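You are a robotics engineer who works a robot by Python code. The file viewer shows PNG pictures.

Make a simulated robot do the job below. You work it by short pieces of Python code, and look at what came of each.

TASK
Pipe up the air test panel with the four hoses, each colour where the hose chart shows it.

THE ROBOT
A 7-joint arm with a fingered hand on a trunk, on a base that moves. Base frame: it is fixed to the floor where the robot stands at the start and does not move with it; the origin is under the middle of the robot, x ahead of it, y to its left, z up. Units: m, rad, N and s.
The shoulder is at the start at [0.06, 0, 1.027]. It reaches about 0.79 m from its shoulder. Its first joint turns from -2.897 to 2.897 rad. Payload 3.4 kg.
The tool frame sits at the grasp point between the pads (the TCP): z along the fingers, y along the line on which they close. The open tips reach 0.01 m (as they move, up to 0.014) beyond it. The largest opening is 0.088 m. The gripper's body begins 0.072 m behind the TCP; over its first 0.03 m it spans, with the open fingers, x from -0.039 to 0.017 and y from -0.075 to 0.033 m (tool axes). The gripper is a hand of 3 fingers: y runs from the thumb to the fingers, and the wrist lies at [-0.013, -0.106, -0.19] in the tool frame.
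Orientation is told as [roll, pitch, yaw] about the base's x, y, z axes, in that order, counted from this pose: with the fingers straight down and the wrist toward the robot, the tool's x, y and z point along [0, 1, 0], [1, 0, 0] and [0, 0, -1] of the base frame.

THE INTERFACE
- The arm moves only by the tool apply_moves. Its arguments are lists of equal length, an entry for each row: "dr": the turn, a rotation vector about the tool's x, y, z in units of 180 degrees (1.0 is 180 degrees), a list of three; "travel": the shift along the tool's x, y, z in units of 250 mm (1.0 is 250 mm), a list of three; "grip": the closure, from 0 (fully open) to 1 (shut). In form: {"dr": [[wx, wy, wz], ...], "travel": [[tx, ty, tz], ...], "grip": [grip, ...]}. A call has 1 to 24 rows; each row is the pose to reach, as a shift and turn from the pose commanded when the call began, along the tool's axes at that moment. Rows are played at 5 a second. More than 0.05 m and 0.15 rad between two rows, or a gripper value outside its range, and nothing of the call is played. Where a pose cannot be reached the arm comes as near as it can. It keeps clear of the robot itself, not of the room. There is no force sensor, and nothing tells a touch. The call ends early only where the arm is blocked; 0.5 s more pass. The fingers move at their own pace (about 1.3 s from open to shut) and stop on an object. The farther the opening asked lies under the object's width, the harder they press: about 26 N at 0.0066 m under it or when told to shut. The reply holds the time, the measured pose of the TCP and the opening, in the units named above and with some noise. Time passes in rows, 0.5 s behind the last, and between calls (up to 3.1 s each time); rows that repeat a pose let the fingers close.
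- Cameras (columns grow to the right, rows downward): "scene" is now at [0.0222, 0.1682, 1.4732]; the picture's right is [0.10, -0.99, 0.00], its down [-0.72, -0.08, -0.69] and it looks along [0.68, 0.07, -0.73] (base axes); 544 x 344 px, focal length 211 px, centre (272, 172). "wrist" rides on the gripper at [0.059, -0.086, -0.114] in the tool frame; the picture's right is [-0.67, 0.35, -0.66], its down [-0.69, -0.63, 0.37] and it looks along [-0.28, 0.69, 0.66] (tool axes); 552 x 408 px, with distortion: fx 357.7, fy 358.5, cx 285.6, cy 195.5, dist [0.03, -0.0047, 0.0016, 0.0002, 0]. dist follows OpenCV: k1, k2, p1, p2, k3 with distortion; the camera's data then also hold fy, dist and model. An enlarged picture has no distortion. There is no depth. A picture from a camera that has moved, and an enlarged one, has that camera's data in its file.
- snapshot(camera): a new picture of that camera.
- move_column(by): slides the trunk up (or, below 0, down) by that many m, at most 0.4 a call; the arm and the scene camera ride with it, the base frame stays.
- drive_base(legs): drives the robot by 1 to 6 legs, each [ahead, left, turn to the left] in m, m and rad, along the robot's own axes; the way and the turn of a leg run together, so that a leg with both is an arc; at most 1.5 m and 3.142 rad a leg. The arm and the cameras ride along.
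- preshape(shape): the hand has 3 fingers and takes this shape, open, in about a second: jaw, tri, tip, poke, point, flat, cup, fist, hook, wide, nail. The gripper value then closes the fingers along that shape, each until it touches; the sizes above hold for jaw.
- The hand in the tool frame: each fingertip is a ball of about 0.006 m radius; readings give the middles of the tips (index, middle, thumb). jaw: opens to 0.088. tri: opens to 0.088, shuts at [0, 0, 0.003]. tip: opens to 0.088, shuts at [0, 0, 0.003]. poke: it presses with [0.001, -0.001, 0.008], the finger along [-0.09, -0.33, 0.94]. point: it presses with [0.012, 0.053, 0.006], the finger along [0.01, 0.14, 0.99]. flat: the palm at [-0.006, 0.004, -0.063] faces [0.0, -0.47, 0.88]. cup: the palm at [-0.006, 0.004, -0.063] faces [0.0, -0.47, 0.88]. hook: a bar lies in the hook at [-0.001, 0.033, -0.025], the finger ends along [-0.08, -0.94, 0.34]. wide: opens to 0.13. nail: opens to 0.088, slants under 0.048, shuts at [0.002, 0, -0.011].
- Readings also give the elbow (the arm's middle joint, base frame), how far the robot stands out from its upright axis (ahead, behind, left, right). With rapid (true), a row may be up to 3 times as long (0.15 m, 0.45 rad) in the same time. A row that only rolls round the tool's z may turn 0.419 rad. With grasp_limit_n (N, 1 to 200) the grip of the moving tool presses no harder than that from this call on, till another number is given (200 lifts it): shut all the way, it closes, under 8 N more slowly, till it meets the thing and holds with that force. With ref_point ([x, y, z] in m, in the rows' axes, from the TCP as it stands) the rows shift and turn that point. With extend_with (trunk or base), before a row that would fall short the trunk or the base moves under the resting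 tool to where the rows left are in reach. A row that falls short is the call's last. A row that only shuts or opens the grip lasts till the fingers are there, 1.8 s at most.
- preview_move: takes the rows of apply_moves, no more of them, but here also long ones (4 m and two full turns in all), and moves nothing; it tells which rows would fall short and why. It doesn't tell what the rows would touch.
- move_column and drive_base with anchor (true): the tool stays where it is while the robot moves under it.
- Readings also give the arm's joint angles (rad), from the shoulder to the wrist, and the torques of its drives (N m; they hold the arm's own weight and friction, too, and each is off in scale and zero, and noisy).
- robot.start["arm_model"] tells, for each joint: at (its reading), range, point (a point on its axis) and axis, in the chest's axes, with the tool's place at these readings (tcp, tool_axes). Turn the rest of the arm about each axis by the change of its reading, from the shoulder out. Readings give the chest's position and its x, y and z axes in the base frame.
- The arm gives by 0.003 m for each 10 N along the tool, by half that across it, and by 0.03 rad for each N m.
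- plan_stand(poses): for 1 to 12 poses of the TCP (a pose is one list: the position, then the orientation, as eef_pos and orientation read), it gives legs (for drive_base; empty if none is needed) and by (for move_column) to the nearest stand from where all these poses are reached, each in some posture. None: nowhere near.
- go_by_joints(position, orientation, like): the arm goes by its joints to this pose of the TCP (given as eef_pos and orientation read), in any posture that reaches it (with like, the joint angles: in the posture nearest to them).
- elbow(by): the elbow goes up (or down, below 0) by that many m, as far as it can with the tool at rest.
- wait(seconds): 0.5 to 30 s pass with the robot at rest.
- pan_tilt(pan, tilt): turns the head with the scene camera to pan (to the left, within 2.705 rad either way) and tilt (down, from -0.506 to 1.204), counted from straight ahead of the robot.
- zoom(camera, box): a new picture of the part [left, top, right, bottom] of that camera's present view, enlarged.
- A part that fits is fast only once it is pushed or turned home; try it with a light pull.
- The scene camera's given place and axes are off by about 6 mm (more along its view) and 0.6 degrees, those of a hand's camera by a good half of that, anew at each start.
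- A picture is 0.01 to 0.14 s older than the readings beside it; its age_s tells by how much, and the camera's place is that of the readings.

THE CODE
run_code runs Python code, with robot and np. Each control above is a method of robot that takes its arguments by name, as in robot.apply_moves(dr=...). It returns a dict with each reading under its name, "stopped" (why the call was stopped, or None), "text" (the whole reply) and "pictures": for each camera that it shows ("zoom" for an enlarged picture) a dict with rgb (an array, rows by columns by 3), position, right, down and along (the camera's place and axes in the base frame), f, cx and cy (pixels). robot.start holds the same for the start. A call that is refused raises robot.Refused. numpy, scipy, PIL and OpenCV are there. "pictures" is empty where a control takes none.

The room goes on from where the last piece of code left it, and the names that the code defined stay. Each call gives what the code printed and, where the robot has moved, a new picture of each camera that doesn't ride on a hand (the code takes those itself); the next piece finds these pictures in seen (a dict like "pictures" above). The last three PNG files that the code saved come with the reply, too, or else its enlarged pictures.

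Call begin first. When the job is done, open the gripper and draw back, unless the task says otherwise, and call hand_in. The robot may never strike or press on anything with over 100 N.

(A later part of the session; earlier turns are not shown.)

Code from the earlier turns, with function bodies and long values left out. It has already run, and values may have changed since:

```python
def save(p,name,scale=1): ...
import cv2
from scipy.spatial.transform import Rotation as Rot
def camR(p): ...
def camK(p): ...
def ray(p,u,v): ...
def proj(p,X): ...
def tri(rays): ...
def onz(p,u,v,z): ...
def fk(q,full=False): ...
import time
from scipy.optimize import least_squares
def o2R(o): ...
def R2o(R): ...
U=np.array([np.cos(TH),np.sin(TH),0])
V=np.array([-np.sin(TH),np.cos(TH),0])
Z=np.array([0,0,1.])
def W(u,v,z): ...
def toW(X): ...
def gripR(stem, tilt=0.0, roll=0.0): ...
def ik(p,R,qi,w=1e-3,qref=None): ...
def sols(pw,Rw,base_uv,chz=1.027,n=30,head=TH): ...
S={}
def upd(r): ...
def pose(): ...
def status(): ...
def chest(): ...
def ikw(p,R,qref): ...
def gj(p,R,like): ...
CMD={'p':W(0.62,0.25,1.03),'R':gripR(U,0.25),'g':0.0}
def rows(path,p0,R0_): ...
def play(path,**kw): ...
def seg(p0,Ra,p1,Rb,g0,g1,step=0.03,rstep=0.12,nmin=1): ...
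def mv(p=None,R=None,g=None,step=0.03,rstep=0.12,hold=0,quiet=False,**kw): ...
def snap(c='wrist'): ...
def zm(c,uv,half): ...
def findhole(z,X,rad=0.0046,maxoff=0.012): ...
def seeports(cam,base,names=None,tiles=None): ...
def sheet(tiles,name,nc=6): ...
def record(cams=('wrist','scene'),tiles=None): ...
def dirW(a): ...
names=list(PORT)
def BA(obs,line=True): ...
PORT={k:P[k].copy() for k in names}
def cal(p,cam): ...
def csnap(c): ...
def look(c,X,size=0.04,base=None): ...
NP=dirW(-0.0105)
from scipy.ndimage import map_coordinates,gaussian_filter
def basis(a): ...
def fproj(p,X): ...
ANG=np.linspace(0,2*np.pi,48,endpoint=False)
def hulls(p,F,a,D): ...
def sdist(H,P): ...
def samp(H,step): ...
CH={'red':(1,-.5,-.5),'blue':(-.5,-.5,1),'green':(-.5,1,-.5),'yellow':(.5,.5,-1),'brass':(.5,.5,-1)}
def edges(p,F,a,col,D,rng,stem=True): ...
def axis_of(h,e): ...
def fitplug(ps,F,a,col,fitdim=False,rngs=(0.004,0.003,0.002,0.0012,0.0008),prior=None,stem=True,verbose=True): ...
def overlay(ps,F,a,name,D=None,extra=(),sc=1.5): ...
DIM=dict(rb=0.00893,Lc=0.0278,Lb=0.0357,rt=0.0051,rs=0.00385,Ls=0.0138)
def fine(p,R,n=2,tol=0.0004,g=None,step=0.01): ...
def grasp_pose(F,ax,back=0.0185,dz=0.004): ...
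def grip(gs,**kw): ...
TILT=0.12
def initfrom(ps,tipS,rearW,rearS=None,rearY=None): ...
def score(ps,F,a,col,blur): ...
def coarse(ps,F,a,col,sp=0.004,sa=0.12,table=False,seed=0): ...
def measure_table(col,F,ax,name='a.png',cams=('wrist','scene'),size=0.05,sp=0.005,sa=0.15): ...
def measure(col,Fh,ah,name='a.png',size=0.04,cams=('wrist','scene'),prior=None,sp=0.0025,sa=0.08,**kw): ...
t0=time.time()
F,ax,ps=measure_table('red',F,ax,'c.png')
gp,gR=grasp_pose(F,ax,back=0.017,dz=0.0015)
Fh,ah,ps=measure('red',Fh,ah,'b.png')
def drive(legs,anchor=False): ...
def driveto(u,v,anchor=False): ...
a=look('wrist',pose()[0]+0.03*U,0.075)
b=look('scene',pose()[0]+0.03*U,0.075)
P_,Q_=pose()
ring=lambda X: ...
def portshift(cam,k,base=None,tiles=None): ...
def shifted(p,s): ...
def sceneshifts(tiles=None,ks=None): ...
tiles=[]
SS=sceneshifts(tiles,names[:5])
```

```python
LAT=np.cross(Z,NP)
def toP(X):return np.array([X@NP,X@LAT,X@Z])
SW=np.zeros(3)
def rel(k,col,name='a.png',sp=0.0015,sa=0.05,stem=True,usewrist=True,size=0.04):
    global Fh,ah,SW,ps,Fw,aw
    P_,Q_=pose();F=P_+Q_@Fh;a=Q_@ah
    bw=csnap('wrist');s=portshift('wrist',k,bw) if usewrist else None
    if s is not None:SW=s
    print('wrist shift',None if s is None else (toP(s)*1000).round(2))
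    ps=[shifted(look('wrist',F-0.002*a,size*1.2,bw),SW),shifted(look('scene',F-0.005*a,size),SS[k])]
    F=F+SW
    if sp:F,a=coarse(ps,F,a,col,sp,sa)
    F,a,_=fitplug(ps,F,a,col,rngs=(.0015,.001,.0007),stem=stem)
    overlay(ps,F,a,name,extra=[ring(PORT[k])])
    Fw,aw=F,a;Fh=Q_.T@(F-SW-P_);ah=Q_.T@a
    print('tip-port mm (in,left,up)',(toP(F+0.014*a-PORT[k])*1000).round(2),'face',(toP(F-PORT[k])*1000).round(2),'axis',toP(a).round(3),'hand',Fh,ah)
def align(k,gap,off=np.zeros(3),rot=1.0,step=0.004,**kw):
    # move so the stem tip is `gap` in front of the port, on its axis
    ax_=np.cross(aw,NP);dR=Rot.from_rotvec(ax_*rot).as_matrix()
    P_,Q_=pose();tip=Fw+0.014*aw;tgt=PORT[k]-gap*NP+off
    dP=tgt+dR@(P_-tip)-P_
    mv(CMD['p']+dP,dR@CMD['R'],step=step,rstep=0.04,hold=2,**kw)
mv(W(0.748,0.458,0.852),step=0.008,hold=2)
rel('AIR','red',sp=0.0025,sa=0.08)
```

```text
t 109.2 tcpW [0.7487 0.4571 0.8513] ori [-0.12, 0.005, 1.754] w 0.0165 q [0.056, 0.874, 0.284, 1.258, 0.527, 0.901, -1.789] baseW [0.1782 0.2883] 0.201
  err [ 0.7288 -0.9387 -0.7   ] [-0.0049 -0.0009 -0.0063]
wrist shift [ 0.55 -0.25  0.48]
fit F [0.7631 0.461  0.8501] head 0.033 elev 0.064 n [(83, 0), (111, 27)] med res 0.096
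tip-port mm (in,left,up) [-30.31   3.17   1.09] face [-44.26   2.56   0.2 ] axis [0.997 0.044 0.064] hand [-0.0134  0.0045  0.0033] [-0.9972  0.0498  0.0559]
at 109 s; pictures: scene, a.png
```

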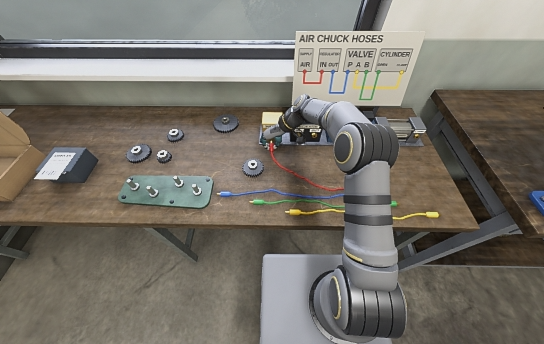

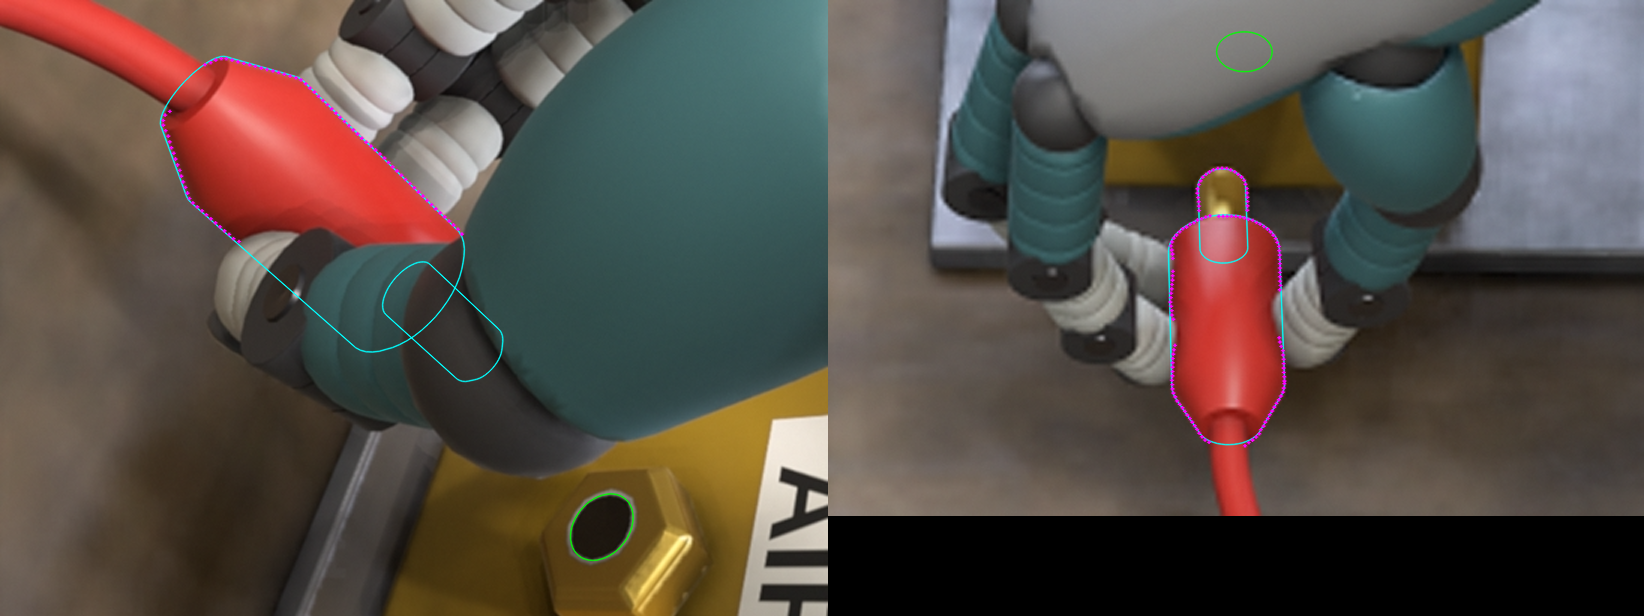

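```python
align('AIR',0.020,rot=0.6)
rel('AIR','red',name='b.png',sp=0)
align('AIR',0.003,rot=0.3)
rel('AIR','red',name='a.png',sp=0,usewrist=False)
```

```text
t 110.4 tcpW [0.759  0.4563 0.8504] ori [-0.081, 0.007, 1.729] w 0.0165 q [0.035, 0.934, 0.26, 1.145, 0.51, 0.967, -1.723] baseW [0.1782 0.2883] 0.201
  err [ 0.786   0.8421 -1.5943] [-0.0065 -0.0002 -0.005 ]
wrist shift None
fit F [0.7729 0.4605 0.8493] head 0.103 elev -0.092 n [(83, 0), (33, 2)] med res 0.103
tip-port mm (in,left,up) [-20.58   3.65  -1.9 ] face [-34.43   2.07  -0.62] axis [ 0.989  0.113 -0.092] hand [-0.013   0.005   0.0026] [-0.9748  0.1441  0.1703]
t 111.9 tcpW [0.7755 0.4547 0.8521] ori [-0.11, 0.0, 1.697] w 0.0164 q [0.033, 0.967, 0.255, 1.08, 0.511, 0.956, -1.707] baseW [0.1782 0.2883] 0.201
  err [-0.0147  2.1184 -1.0298] [-0.0006 -0.0007 -0.0032]
wrist shift None
fit F [0.7844 0.4553 0.8577] head 0.002 elev 0.110 n [(14, 0), (103, 27)] med res 0.089
tip-port mm (in,left,up) [-8.92 -2.84  9.39] face [-22.84  -3.01   7.85] axis [0.994 0.012 0.11 ] hand [-0.0088  0.0014 -0.0042] [-0.9972  0.0751 -0.0006]
at 113 s; pictures: scene, b.png, a.png
```

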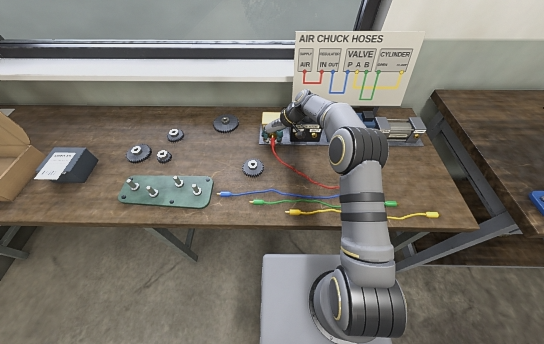

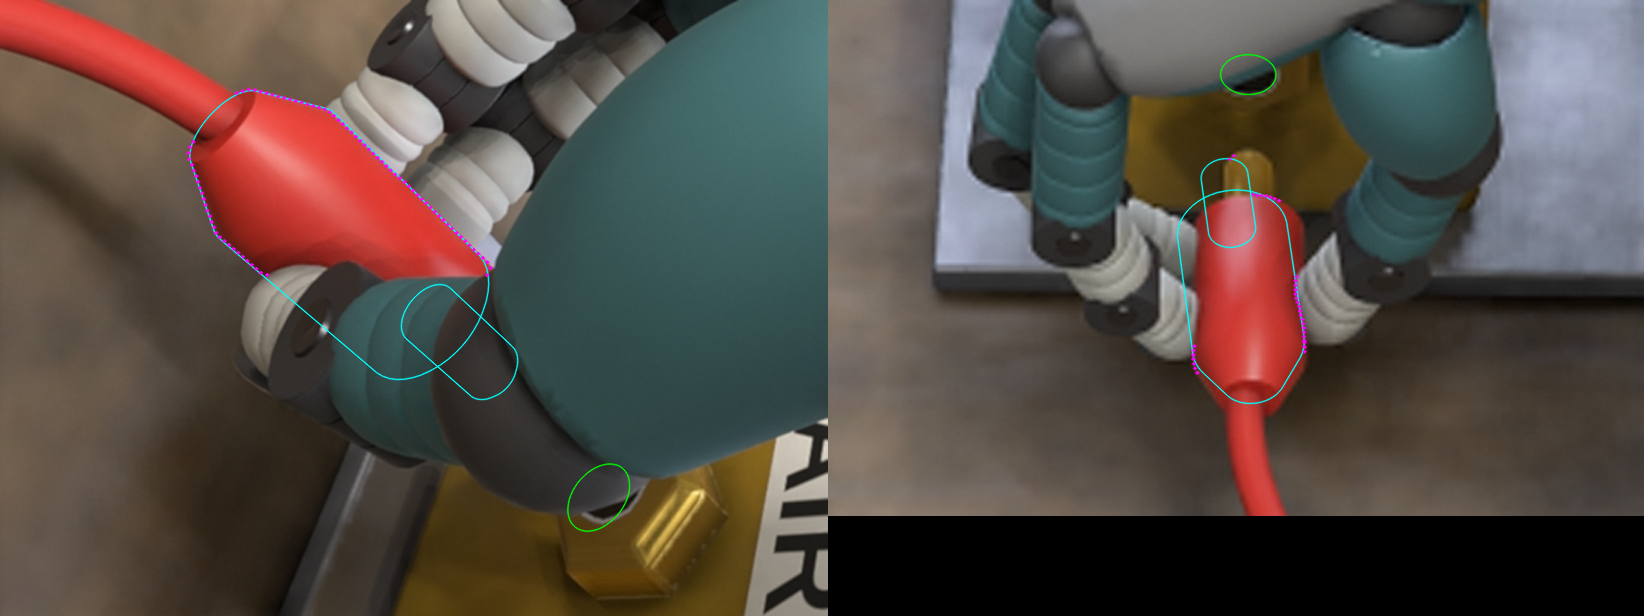

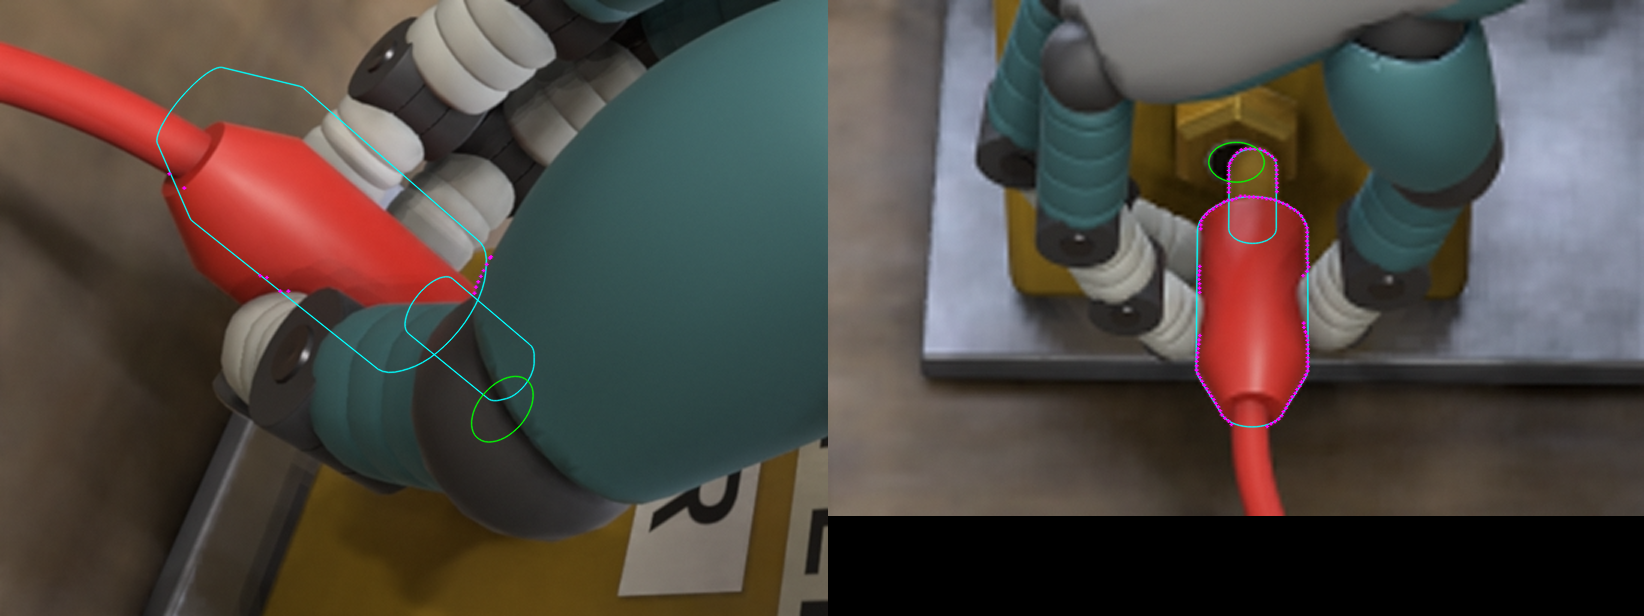

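```python
DE=np.zeros(3);BP=np.stack([NP,LAT,Z])
def jointfit(pw,psn,F,a,d,col,dprior,rngs=(.0015,.001,.0007),stem=True):
    x=np.r_[F,np.arctan2(a[1],a[0]),np.arcsin(a[2]),d];x0=x.copy()
    for rng in rngs:
        a=axis_of(*x[3:5]);E=[edges(pw,x[:3],a,col,DIM,rng,False),edges(psn,x[:3]+x[5:],a,col,DIM,rng,stem)]
        def res(y):
            r=[]
            for p,(Es,ppm),dd in zip((pw,psn),E,(0,y[5:])):
                for H,e in zip(hulls(p,y[:3]+dd,axis_of(*y[3:5]),DIM),Es):
                    if len(e):r.append(sdist(H,e)[0]/ppm*1000)
            r=np.concatenate(r);c=max(0.15,rng*200);r=np.sign(r)*c*np.sqrt(np.log1p((r/c)**2))
            return np.r_[r,0.5*dprior(y[5:]),0.5*(y[:3]-x0[:3])/0.005]
        s=least_squares(res,x,x_scale=np.r_[[1e-3]*3,.03,.03,[1e-3]*3],max_nfev=30);x=s.x
    pw['_E']=E[0][0];psn['_E']=E[1][0]
    print(' n',[(len(e[0][0]),len(e[0][1])) for e in E],'med',np.median(abs(s.fun)).round(3),end=' ')
    return x[:3],axis_of(*x[3:5]),x[5:]
def gridshift(p,F,a,col,ext=0.005):
    o=F-p['position'];o/=np.linalg.norm(o);e1=LAT-o*(LAT@o);e1/=np.linalg.norm(e1);e2=np.cross(o,e1);best=np.zeros(3)
    for blur,ex,n in((0.001,ext,11),(0.0005,0.001,5)):
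        c=[best+i*e1+j*e2*0.7 for i in np.linspace(-ex,ex,n) for j in np.linspace(-ex,ex,n)]
        best=c[int(np.argmax([score([p],F+s,a,col,blur) for s in c]))]
    return best
def rel(k,col,name='a.png',stem=True,usewrist=True,size=0.04,sp=0):
    global Fh,ah,DE,ps,Fw,aw
    P_,Q_=pose();F=P_+Q_@Fh;a=Q_@ah
    bw=csnap('wrist');s=portshift('wrist',k,bw) if usewrist else None
    pw=look('wrist',F-0.002*a,size*1.2,bw);psn=shifted(look('scene',F-0.005*a,size),SS[k])
    if s is not None:
        r_=PORT[k]-bw['position'];r_/=np.linalg.norm(r_)
        dprior=lambda d:np.r_[(d-r_*(d@r_)-s)/0.0001,(BP@d)/np.array([.001,.003,.001])]
    else:
        d0=DE.copy();dprior=lambda d:(BP@(d-d0))/np.array([.0005,.003,.0004])
    if sp:F,a=coarse([pw,shifted(psn,-DE)],F,a,col,sp,0.07)
    F=F+gridshift(pw,F,a,col,0.002)
    d=gridshift(psn,F,a,col)
    F,a,d=jointfit(pw,psn,F,a,d,col,dprior,stem=stem)
    DE=d;Fh=Q_.T@(F-P_);ah=Q_.T@a;Fw,aw=F+d,a;ps=[shifted(pw,d),psn]
    if name:overlay(ps,Fw,a,name,extra=[ring(PORT[k])])
    print('port seen' if s is not None else 'no port','armerr',(toP(d)*1000).round(2),'hand',Fh,ah)
    print(' TIP mm (in,left,up)',(toP(Fw+0.014*a-PORT[k])*1000).round(2),'face',(toP(Fw-PORT[k])*1000).round(2),'axis',toP(a).round(3))
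Fh=np.array([-0.0134,0.0045,0.0033]);ah=np.array([-0.9972,0.0498,0.0559]);DE=0.0005*NP+0.0005*Z
rel('AIR','red',usewrist=False)
```

```text
n [(83, 0), (115, 30)] med 0.058 no port armerr [ 0.43 -0.84  0.42] hand [-0.0147  0.0025  0.0025] [-0.9949  0.0794 -0.0618]
 TIP mm (in,left,up) [-2.59 -2.66  4.18] face [-16.38  -2.9    1.79] axis [0.985 0.017 0.171]
at 115 s; pictures: a.png
```

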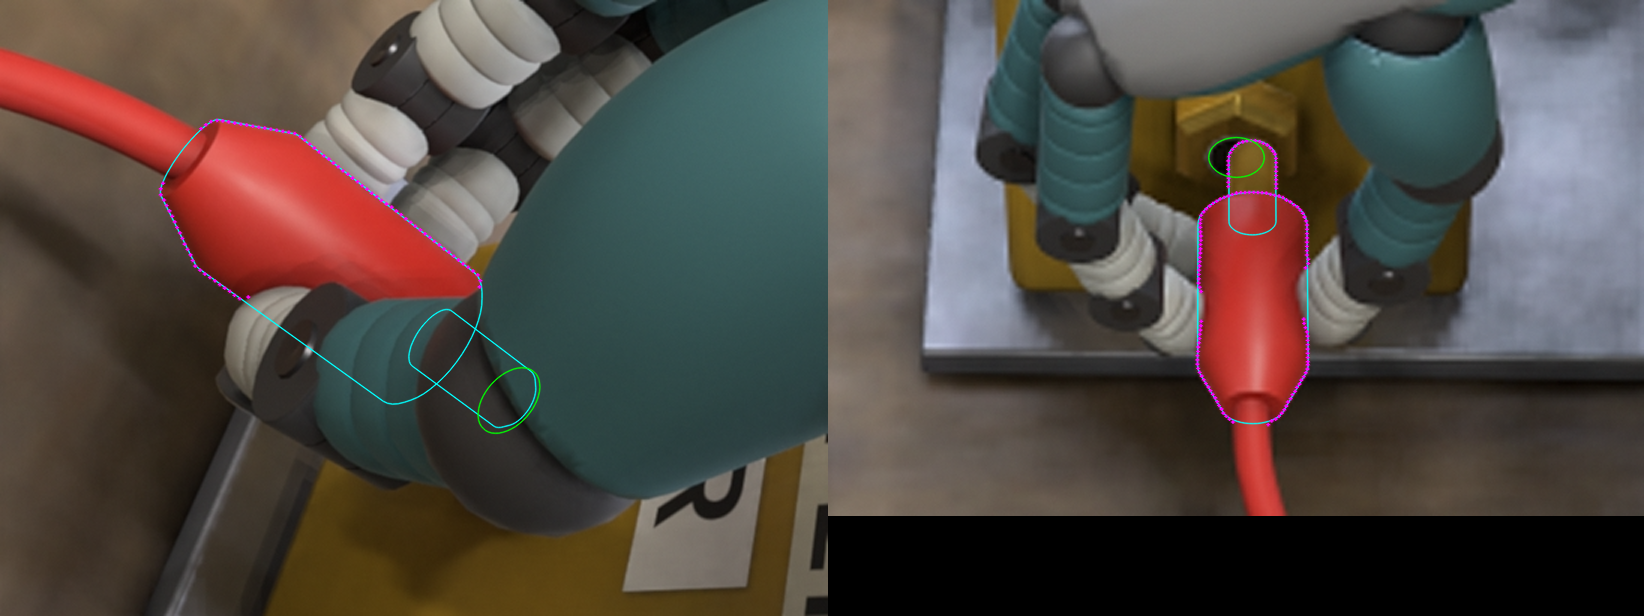

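```python
print(S['fingertips'])
mv(CMD['p']-0.028*NP,step=0.007,hold=1)
for i in range(4):
    print(S['t'],S['gripper_width'],S['fingertips'])
    rel('AIR','red')
    upd(robot.wait(seconds=2))
```

```text
[[0.0043, 0.0118, 0.0035], [-0.0085, 0.0142, 0.0026], [-0.0001, -0.0124, 0.002]]
t 116.2 tcpW [0.7475 0.4548 0.8525] ori [-0.11, -0.002, 1.697] w 0.0149 q [0.07, 0.853, 0.286, 1.292, 0.539, 0.869, -1.754] baseW [0.1782 0.2883] 0.201
  err [ 0.0373  1.8776 -0.6298] [ 0.0014 -0.0005 -0.0032]
116.2 0.0149 [[0.0051, 0.0126, 0.0036], [-0.0092, 0.0147, 0.0028], [-0.0001, -0.0124, 0.002]]
 n [(84, 0), (112, 29)] med 0.071 port seen armerr [ 0.24 -0.65  1.04] hand [-0.0146  0.0035  0.0028] [-0.9931  0.1122 -0.0345]
 TIP mm (in,left,up) [-30.64  -1.29   4.53] face [-44.48  -1.98   2.52] axis [0.988 0.049 0.144]
118.2 0.0142 [[0.0051, 0.0126, 0.0036], [-0.0102, 0.0146, 0.0037], [0.0007, -0.0124, 0.0015]]
 n [(81, 0), (113, 29)] med 0.064 port seen armerr [ 0.04 -0.43  1.19] hand [-0.0142  0.0028  0.0029] [-0.9965  0.0748 -0.038 ]
 TIP mm (in,left,up) [-31.27  -2.14   4.5 ] face [-45.12  -2.31   2.44] axis [0.989 0.012 0.147]
120.2 0.0142 [[0.0051, 0.0126, 0.0036], [-0.0102, 0.0146, 0.0037], [0.0007, -0.0124, 0.0015]]
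 n [(81, 0), (113, 29)] med 0.06 port seen armerr [ 0.07 -0.4   1.17] hand [-0.0142  0.0029  0.003 ] [-0.9964  0.0765 -0.0371]
 TIP mm (in,left,up) [-31.22  -2.05   4.44] face [-45.07  -2.24   2.39] axis [0.989 0.014 0.146]
122.2 0.0151 [[0.0051, 0.0126, 0.0036], [-0.0102, 0.0146, 0.0037], [0.0002, -0.0121, 0.0017]]
 n [(82, 0), (113, 29)] med 0.06 port seen armerr [ 0.02 -0.41  1.2 ] hand [-0.0143  0.003   0.0028] [-0.9957  0.0854 -0.0367]
 TIP mm (in,left,up) [-31.12  -1.77   4.68] face [-44.97  -2.09   2.63] axis [0.989 0.023 0.146]
at 124 s; pictures: scene, a.png
```

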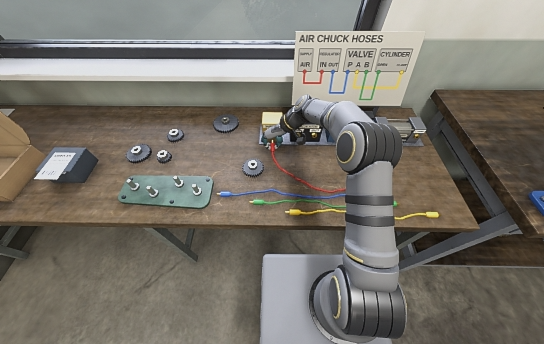

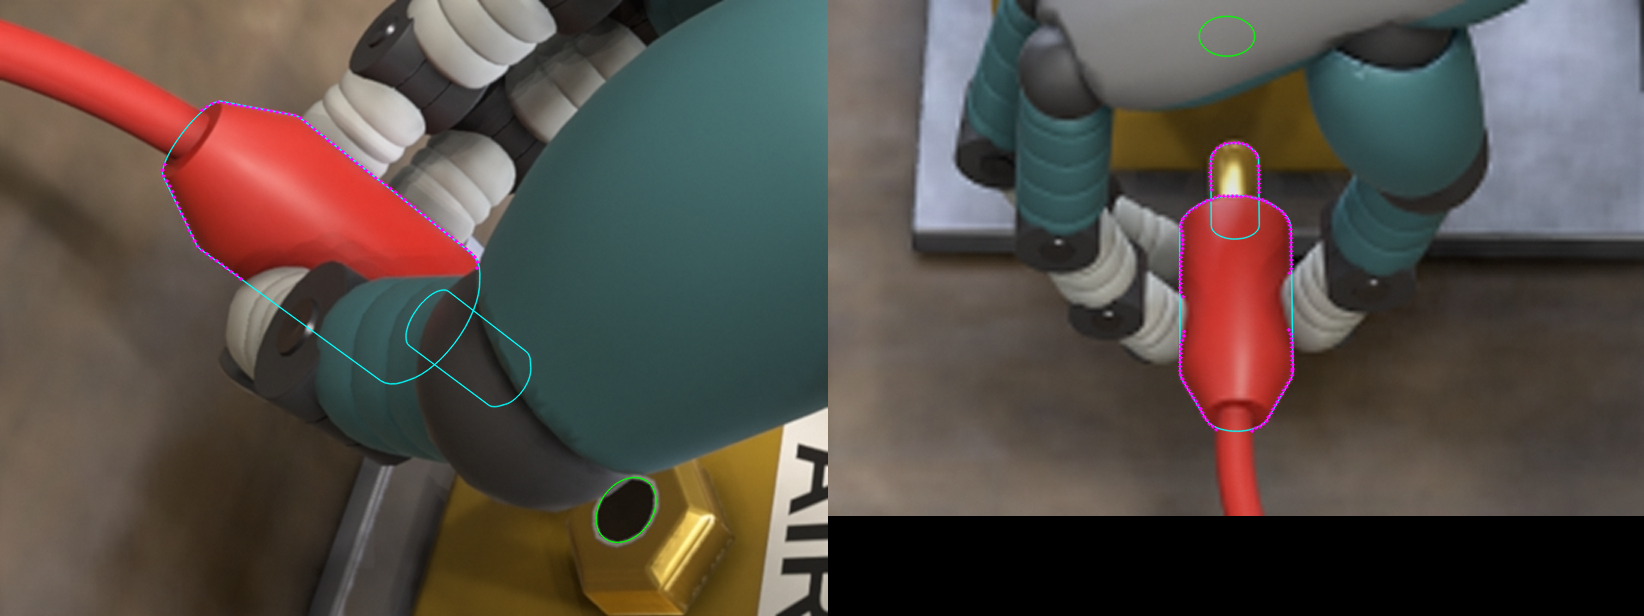

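```python
z=shifted(look('wrist',PORT['AIR']+0.005*NP,0.028),DE)
hexa=lambda X,r:np.array([X+r*(np.sin(t)*LAT+np.cos(t)*Z) for t in np.arange(6)*np.pi/3])
overlay([z],Fw,aw,'a.png',extra=[hexa(PORT['AIR']+L*NP,0.0115) for L in(0.002,0.010)],sc=2)
z=look('scene',pose()[0]+0.04*Z,0.09);save(z,'b.png',2)
```

```text
at 124 s; pictures: a.png, b.png
```

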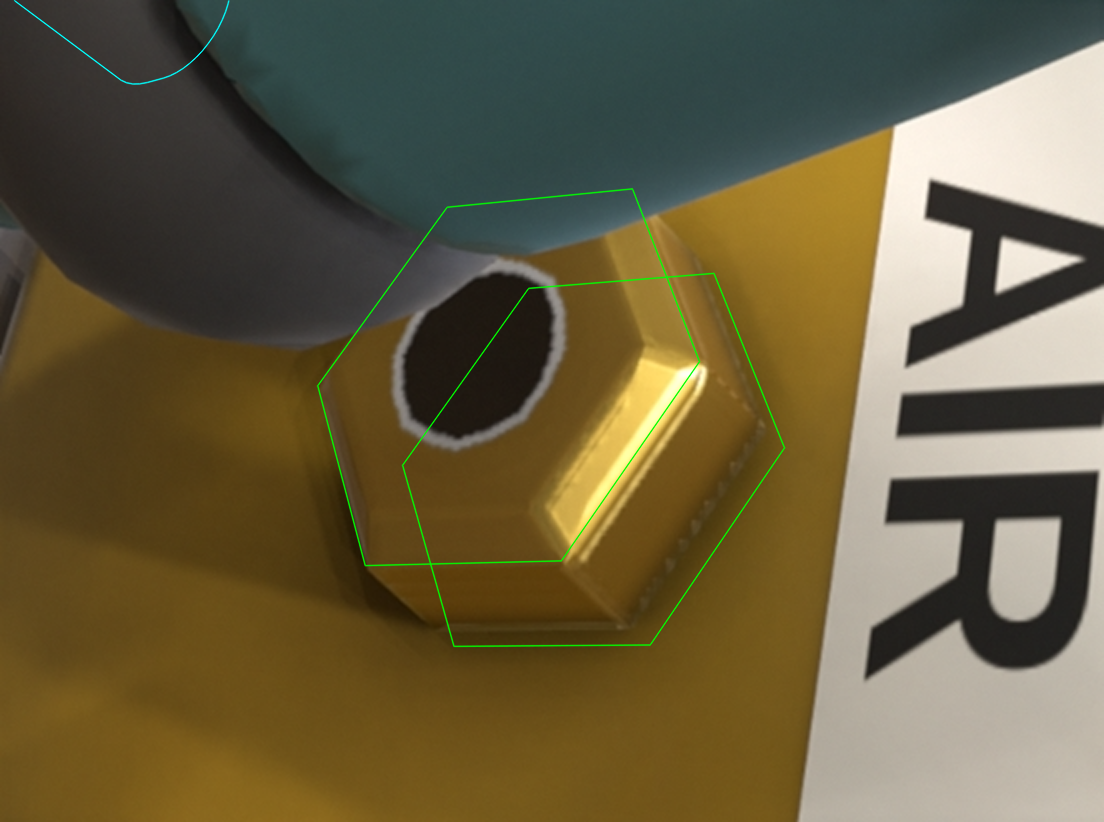

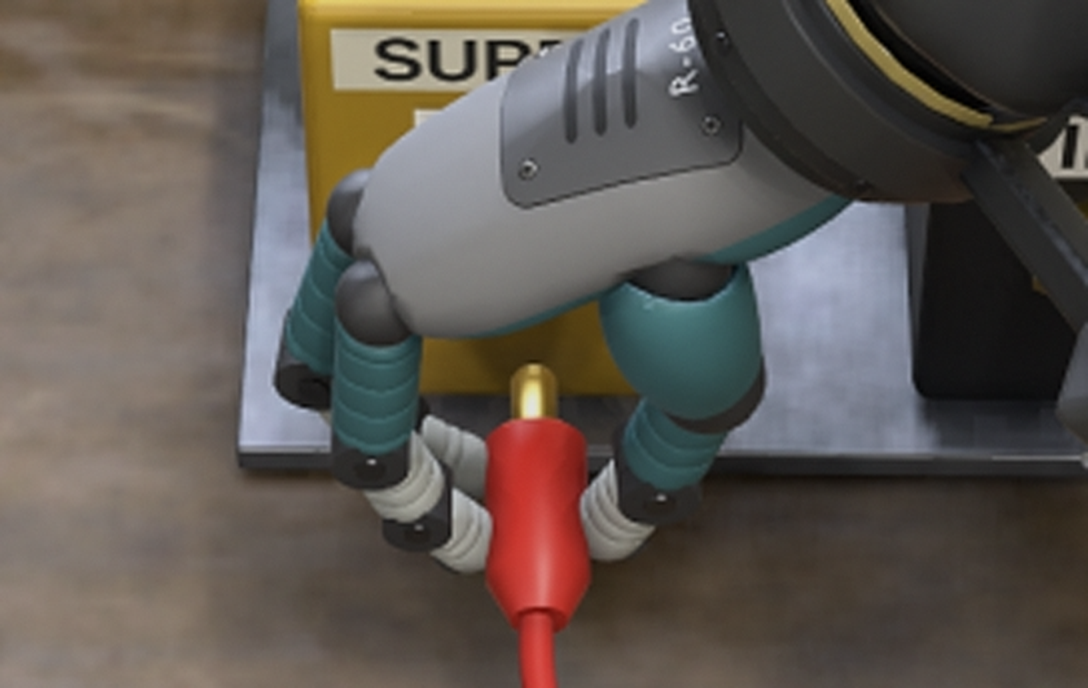

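```python
rel('AIR','red')
align('AIR',0.030,rot=0.6)
rel('AIR','red')
align('AIR',0.012,rot=0.0)
rel('AIR','red',name='b.png',usewrist=False)
align('AIR',0.005,rot=0.0)
rel('AIR','red',name='a.png',usewrist=False)
```

```text
n [(84, 0), (112, 31)] med 0.06 port seen armerr [ 0.02 -0.44  1.22] hand [-0.0143  0.003   0.0023] [-0.9931  0.0976 -0.0653]
 TIP mm (in,left,up) [-31.26  -1.67   5.53] face [-45.03  -2.16   3.1 ] axis [0.984 0.035 0.174]
t 125.2 tcpW [0.7482 0.4557 0.8495] ori [-0.007, 0.012, 1.675] w 0.0152 q [0.031, 0.927, 0.25, 1.157, 0.511, 0.988, -1.637] baseW [0.1782 0.2883] 0.201
  err [-0.4425  0.6195 -1.0801] [-0.0051 -0.0024 -0.0044]
 n [(83, 0), (111, 27)] med 0.066 port seen armerr [ 0.66 -1.13  1.14] hand [-0.0141  0.0042  0.002 ] [-0.9918  0.1032 -0.0754]
 TIP mm (in,left,up) [-30.12  -0.83  -0.11] face [-44.07  -1.1   -1.25] axis [0.997 0.019 0.081]
t 126.8 tcpW [0.7671 0.4574 0.8501] ori [-0.009, 0.01, 1.675] w 0.0152 q [0.009, 1.012, 0.236, 1.002, 0.49, 1.049, -1.602] baseW [0.1782 0.2883] 0.201
  err [ 0.3388  1.654  -0.593 ] [-0.0029 -0.0042 -0.0044]
 n [(84, 0), (110, 26)] med 0.06 no port armerr [ 0.62 -1.89  1.08] hand [-0.0142  0.0042  0.0039] [-0.9927  0.1111 -0.0466]
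 TIP mm (in,left,up) [-11.13   0.42  -1.77] face [-25.1    0.05  -2.54] axis [0.998 0.027 0.054]
t 127.7 tcpW [0.7734 0.4564 0.8518] ori [-0.009, 0.012, 1.675] w 0.0149 q [0.003, 1.04, 0.23, 0.942, 0.483, 1.079, -1.587] baseW [0.1782 0.2883] 0.201
  err [ 0.5465  1.1613 -0.668 ] [-0.0049 -0.0044 -0.0044]
 n [(85, 0), (112, 26)] med 0.067 no port armerr [ 0.32 -3.8   0.87] hand [-0.0148  0.0066  0.0046] [-0.9929  0.1102 -0.0456]
 TIP mm (in,left,up) [-4.2  -0.14 -1.07] face [-18.18  -0.5   -1.82] axis [0.998 0.026 0.053]
at 128 s; pictures: scene, b.png, a.png
```

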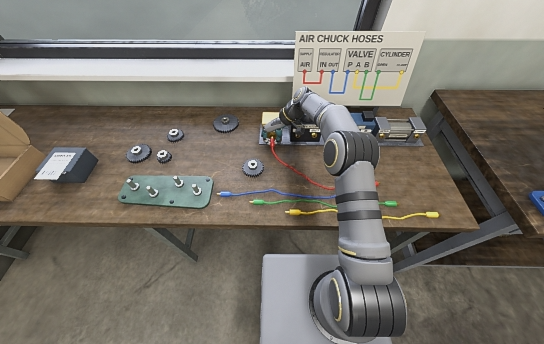

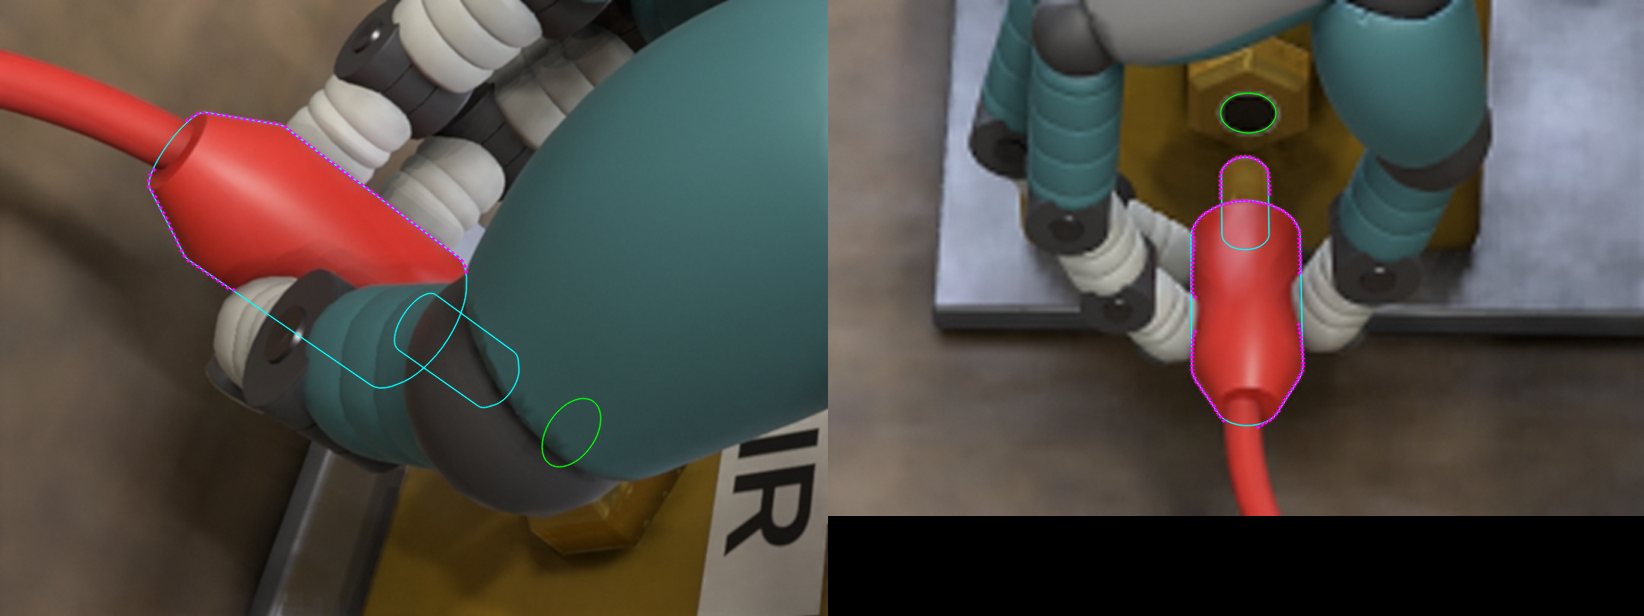

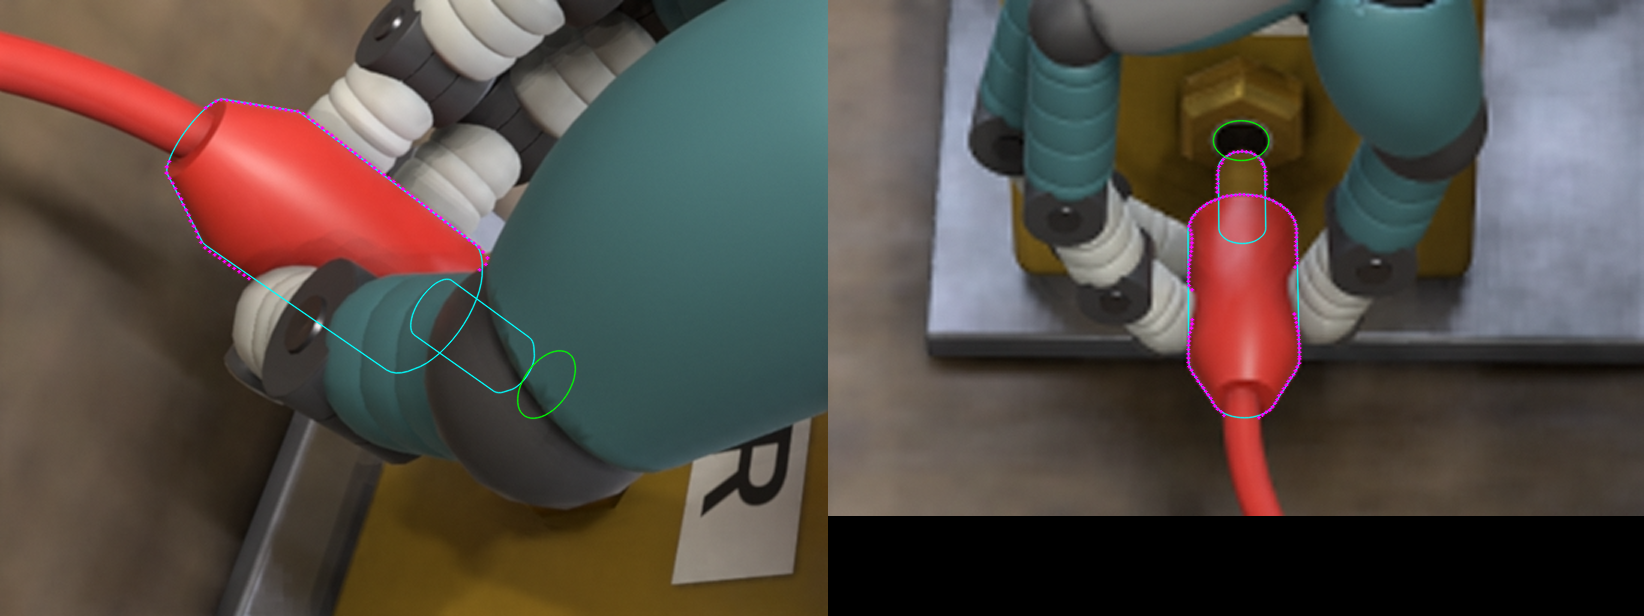

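```python
def jointfit(pw,psn,F,a,d,col,dprior,rngs=(.0015,.001,.0007),stem=True):
    x=np.r_[F,np.arctan2(a[1],a[0]),np.arcsin(a[2]),d];x0=x.copy();P_,Q_=pose()
    for rng in rngs:
        a=axis_of(*x[3:5]);E=[edges(pw,x[:3],a,col,DIM,rng,False),edges(psn,x[:3]+x[5:],a,col,DIM,rng,stem)]
        def res(y):
            r=[]
            for p,(Es,ppm),dd in zip((pw,psn),E,(0,y[5:])):
                for H,e in zip(hulls(p,y[:3]+dd,axis_of(*y[3:5]),DIM),Es):
                    if len(e):r.append(sdist(H,e)[0]/ppm*1000)
            r=np.concatenate(r);c=max(0.15,rng*200);r=np.sign(r)*c*np.sqrt(np.log1p((r/c)**2))
            fh=Q_.T@(y[:3]-P_);a_h=Q_.T@axis_of(*y[3:5]);y0=fh[1]-a_h[1]*fh[0]/a_h[0]
            return np.r_[r,dprior(y[5:]),(y0-Y0)/0.0008,0.5*(y[:3]-x0[:3])/0.005]
        s=least_squares(res,x,x_scale=np.r_[[1e-3]*3,.03,.03,[1e-3]*3],max_nfev=30);x=s.x
    pw['_E']=E[0][0];psn['_E']=E[1][0]
    print(' n',[(len(e[0][0]),len(e[0][1])) for e in E],'med',np.median(abs(s.fun)).round(3),end=' ')
    return x[:3],axis_of(*x[3:5]),x[5:]
Y0=0.002
DE=BP.T@np.array([0.0005,-0.001,0.0011]);Fh=np.array([-0.0141,0.004,0.003])
rel('AIR','red',usewrist=False)
def force(t0):
    q=np.array(S['joint angles']);P,Q,pts,axs=fk(q,True);c,Rc=chest()
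    J=np.array([np.cross(axs[i],P-pts[i]) for i in range(7)])
    wt=np.array([.4,.4,.3,.3,.1,.1,.04])
    f=np.linalg.lstsq(J/wt[:,None],(np.array(S['joint torques'])-t0)/wt,rcond=None)[0]
    return toP(Rc@f).round(1)
align('AIR',0.002,rot=0,quiet=True);rel('AIR','red',usewrist=False,name='c.png');T0=np.array(S['joint torques'])
for i,nm in enumerate(('b.png','a.png')):
    mv(CMD['p']+0.003*NP,step=0.001,hold=1,quiet=True);print('tcp',toW(pose()[0]),'force',force(T0),S['fingertips'])
    rel('AIR','red',usewrist=False,name=nm)
```

```text
n [(51, 0), (110, 25)] med 0.08 no port armerr [ 0.47 -1.11  1.07] hand [-0.0115  0.0035  0.0014] [-0.9933  0.1105 -0.0325]
 TIP mm (in,left,up) [-7.67 -0.19  2.19] face [-21.65  -0.55   1.63] axis [0.999 0.026 0.04 ]
 n [(82, 0), (110, 25)] med 0.054 no port armerr [0.5  0.05 1.09] hand [-0.0124  0.0028  0.0028] [-0.9954  0.0603 -0.0746]
 TIP mm (in,left,up) [-0.74 -1.33 -0.67] face [-14.69  -1.    -1.83] axis [ 0.996 -0.024  0.083]
tcp [0.7809 0.4559 0.8488] force [-0.4 -0.7  0.7] [[0.0042, 0.0126, 0.0032], [-0.0091, 0.0139, 0.0018], [-0.0006, -0.0118, 0.0016]]
 n [(81, 0), (113, 17)] med 0.092 no port armerr [ 0.36 -0.26  0.99] hand [-0.0124  0.0034 -0.001 ] [-0.9831  0.077  -0.1661]
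 TIP mm (in,left,up) [ 0.43 -0.31  3.37] face [-13.35  -0.24   0.93] axis [ 0.985 -0.005  0.174]
tcp [0.784  0.4567 0.85  ] force [ 3.4 -0.7  1. ] [[0.0048, 0.0124, 0.0029], [-0.0088, 0.0148, 0.0034], [0.0023, -0.0106, 0.0025]]
 n [(52, 0), (107, 11)] med 0.088 no port armerr [ 0.33 -0.12  0.96] hand [-0.0102  0.0028  0.0008] [-0.9932  0.0592 -0.0998]
 TIP mm (in,left,up) [ 1.36 -0.15  1.74] face [-12.55   0.19   0.26] axis [ 0.994 -0.024  0.106]
at 135 s; pictures: scene, c.png, b.png, a.png
```

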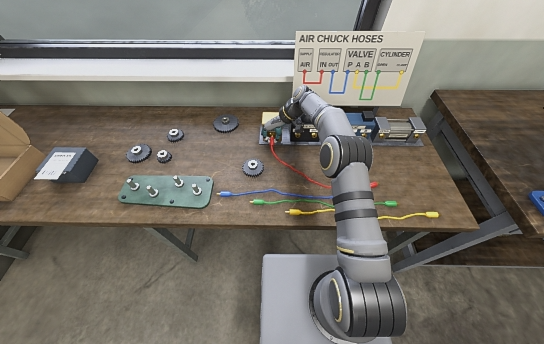

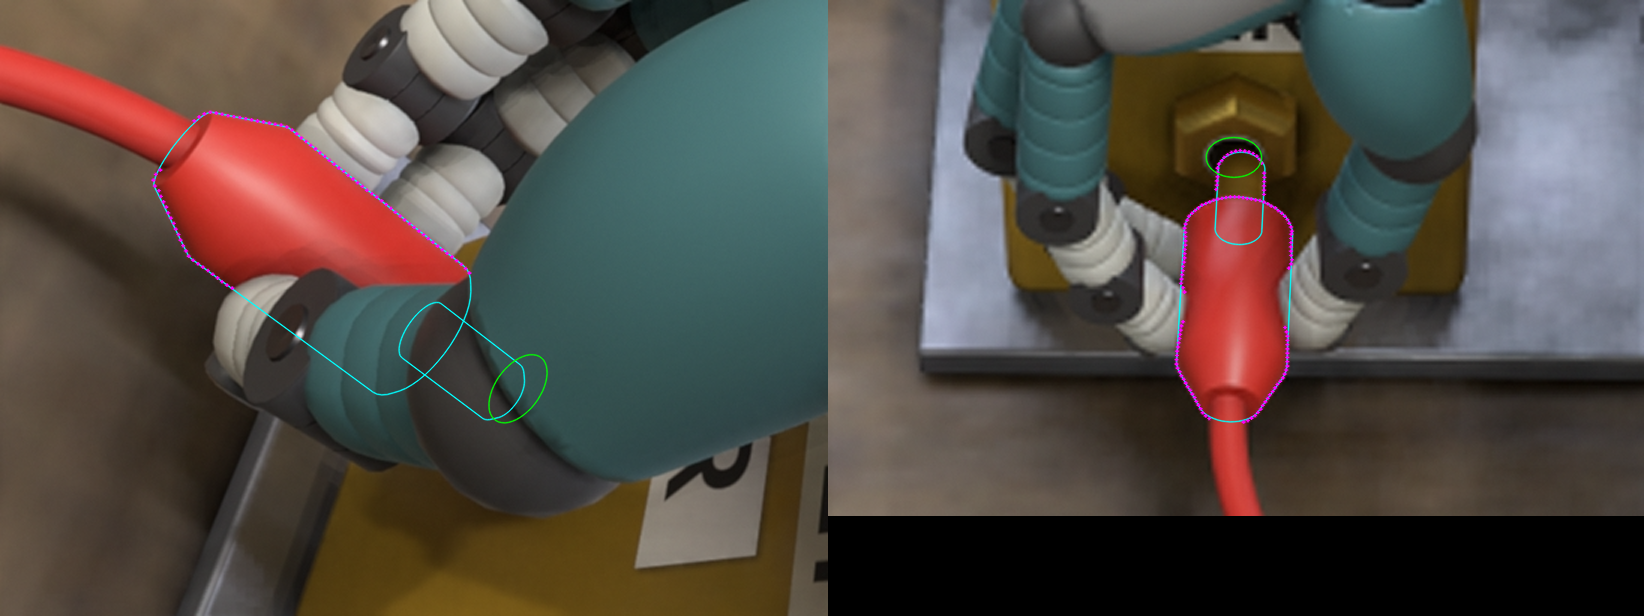

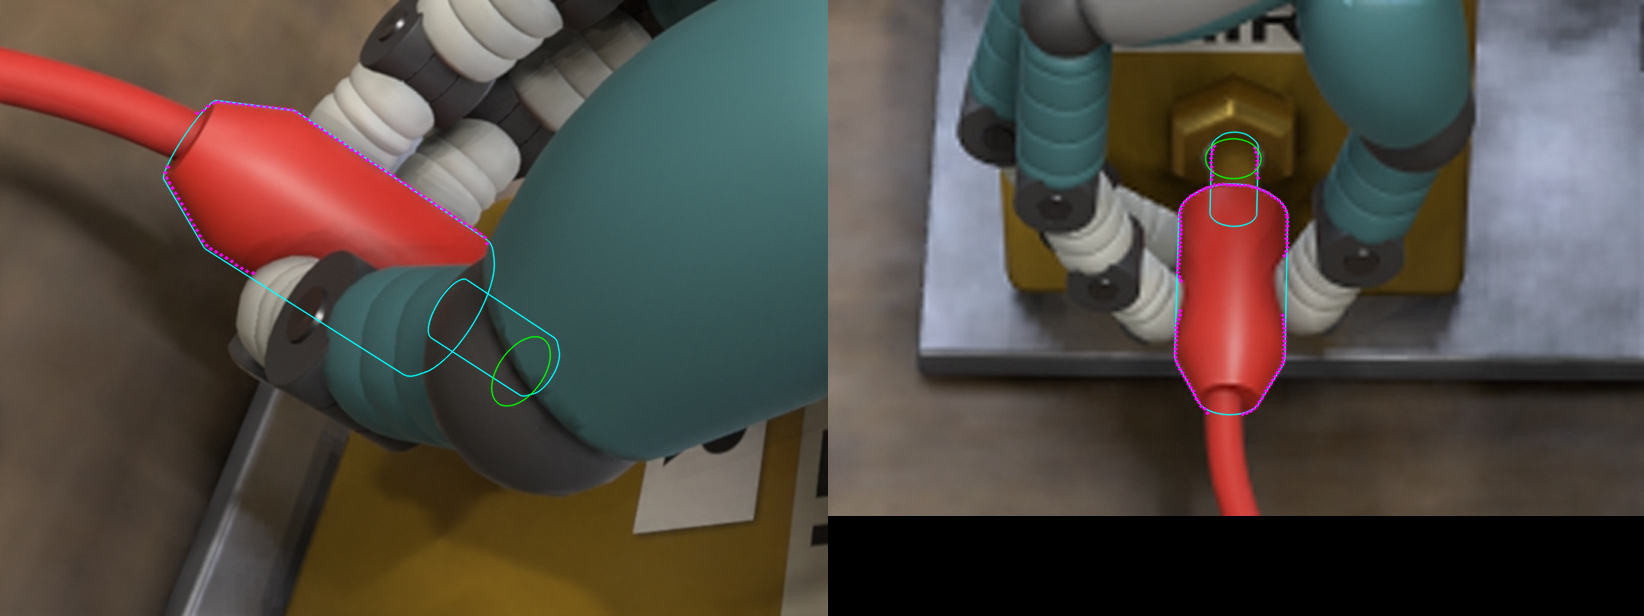

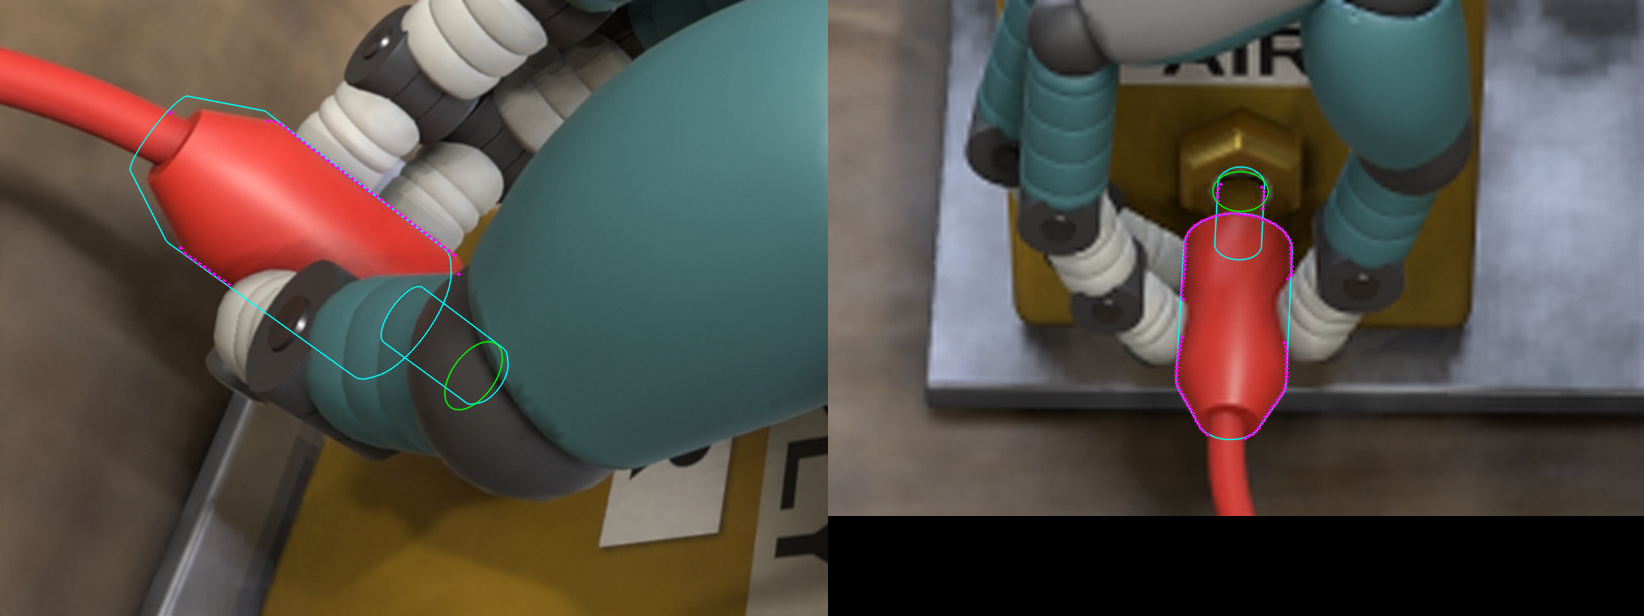

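```python
def wristinit(pw,F,a,col):
    best=None;P_,Q_=pose()
    def pri(F,a):
        fh=Q_.T@(F-P_);a_h=Q_.T@a;return np.r_[(fh[1]-a_h[1]*fh[0]/a_h[0]-Y0)/0.0008,(a_h[1]-ah[1])/0.05]
    for s in(-0.003,0,0.003):
        for dz in(0,-0.002,0.002):
            try:F1,a1,_=fitplug([pw],F+s*a+dz*Z,a,col,rngs=(.002,.0012,.0007),prior=pri,stem=False,verbose=False)
            except Exception as e:continue
            E=pw['_E'][0];ppm=pw['f']/((F1-pw['position'])@pw['along'])
            n=(abs(sdist(hulls(pw,F1,a1,DIM)[0],E)[0]/ppm)<0.00025).sum() if len(E) else 0
            if best is None or n>best[0]:best=(n,F1,a1)
            if n>72:break
        if best and best[0]>78:break
    return best[1],best[2]
def rel(k,col,name='a.png',stem=True,usewrist=True,size=0.04):
    global Fh,ah,DE,ps,Fw,aw
    P_,Q_=pose();F=P_+Q_@Fh;a=Q_@ah
    bw=csnap('wrist');bs=csnap('scene')
    pw=look('wrist',F-0.002*a,size*1.2,bw);psn=shifted(look('scene',F-0.005*a,size,bs),SS[k])
    s=portshift('wrist',k,bw) if usewrist else None
    if s is not None:
        r_=PORT[k]-bw['position'];r_/=np.linalg.norm(r_)
        dprior=lambda d:np.r_[(d-r_*(d@r_)-s)/0.0001,(BP@d)/np.array([.001,.002,.001])]
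    else:
        d0=DE.copy();dprior=lambda d:(BP@(d-d0))/np.array([.0005,.0015,.0004])
    F,a=wristinit(pw,F,a,col)
    d=gridshift(psn,F,a,col)
    F,a,d=jointfit(pw,psn,F,a,d,col,dprior,stem=stem)
    DE=d;Fh=Q_.T@(F-P_);ah=Q_.T@a;Fw,aw=F+d,a;ps=[shifted(pw,d),psn]
    if name:overlay(ps,Fw,a,name,extra=[ring(PORT[k])])
    print('port seen' if s is not None else 'no port','armerr',(toP(d)*1000).round(2),'hand',Fh,ah)
    print(' TIP mm (in,left,up)',(toP(Fw+0.014*a-PORT[k])*1000).round(2),'face',(toP(Fw-PORT[k])*1000).round(2),'axis',toP(a).round(3))
rel('AIR','red',usewrist=False,name='c.png',stem=False)
for i,nm in enumerate(('b.png','a.png')):
    mv(CMD['p']+0.004*NP,step=0.001,hold=1,quiet=True);print('cmd',toW(CMD['p']),'tcp',toW(pose()[0]),'force',force(T0),S['fingertips'])
    rel('AIR','red',usewrist=False,name=nm,stem=False)
```

```text
n [(52, 0), (108, 0)] med 0.089 no port armerr [ 0.32 -0.1   0.94] hand [-0.0103  0.0028  0.0008] [-0.993   0.0595 -0.1023]
 TIP mm (in,left,up) [ 1.38 -0.14  1.81] face [-12.54   0.19   0.29] axis [ 0.994 -0.024  0.109]
cmd [0.7885 0.4553 0.8503] tcp [0.7866 0.457  0.8497] force [ 8.  -0.9  0.9] [[0.0048, 0.0124, 0.0029], [-0.0083, 0.0142, 0.0025], [0.0028, -0.0115, 0.0019]]
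 n [(85, 0), (111, 0)] med 0.071 no port armerr [0.19 0.01 0.84] hand [-0.0106  0.0026  0.0024] [-0.9929  0.0323 -0.1142]
 TIP mm (in,left,up) [ 4.16 -0.13 -0.1 ] face [-9.72  0.52 -1.76] axis [ 0.992 -0.046  0.119]
cmd [0.7925 0.4553 0.8503] tcp [0.7889 0.4569 0.8492] force [ 9.5 -0.5  0.1] [[0.0053, 0.0129, 0.0026], [-0.0083, 0.0142, 0.0025], [0.0036, -0.012, 0.0014]]
 n [(92, 0), (111, 0)] med 0.085 no port armerr [-0.17 -0.69  0.61] hand [-0.0093  0.0031  0.0016] [-0.9917  0.0499 -0.1184]
 TIP mm (in,left,up) [ 4.82 -0.16  0.02] face [-9.07  0.27 -1.67] axis [ 0.992 -0.031  0.121]
at 138 s; pictures: scene, c.png, b.png, a.png
```

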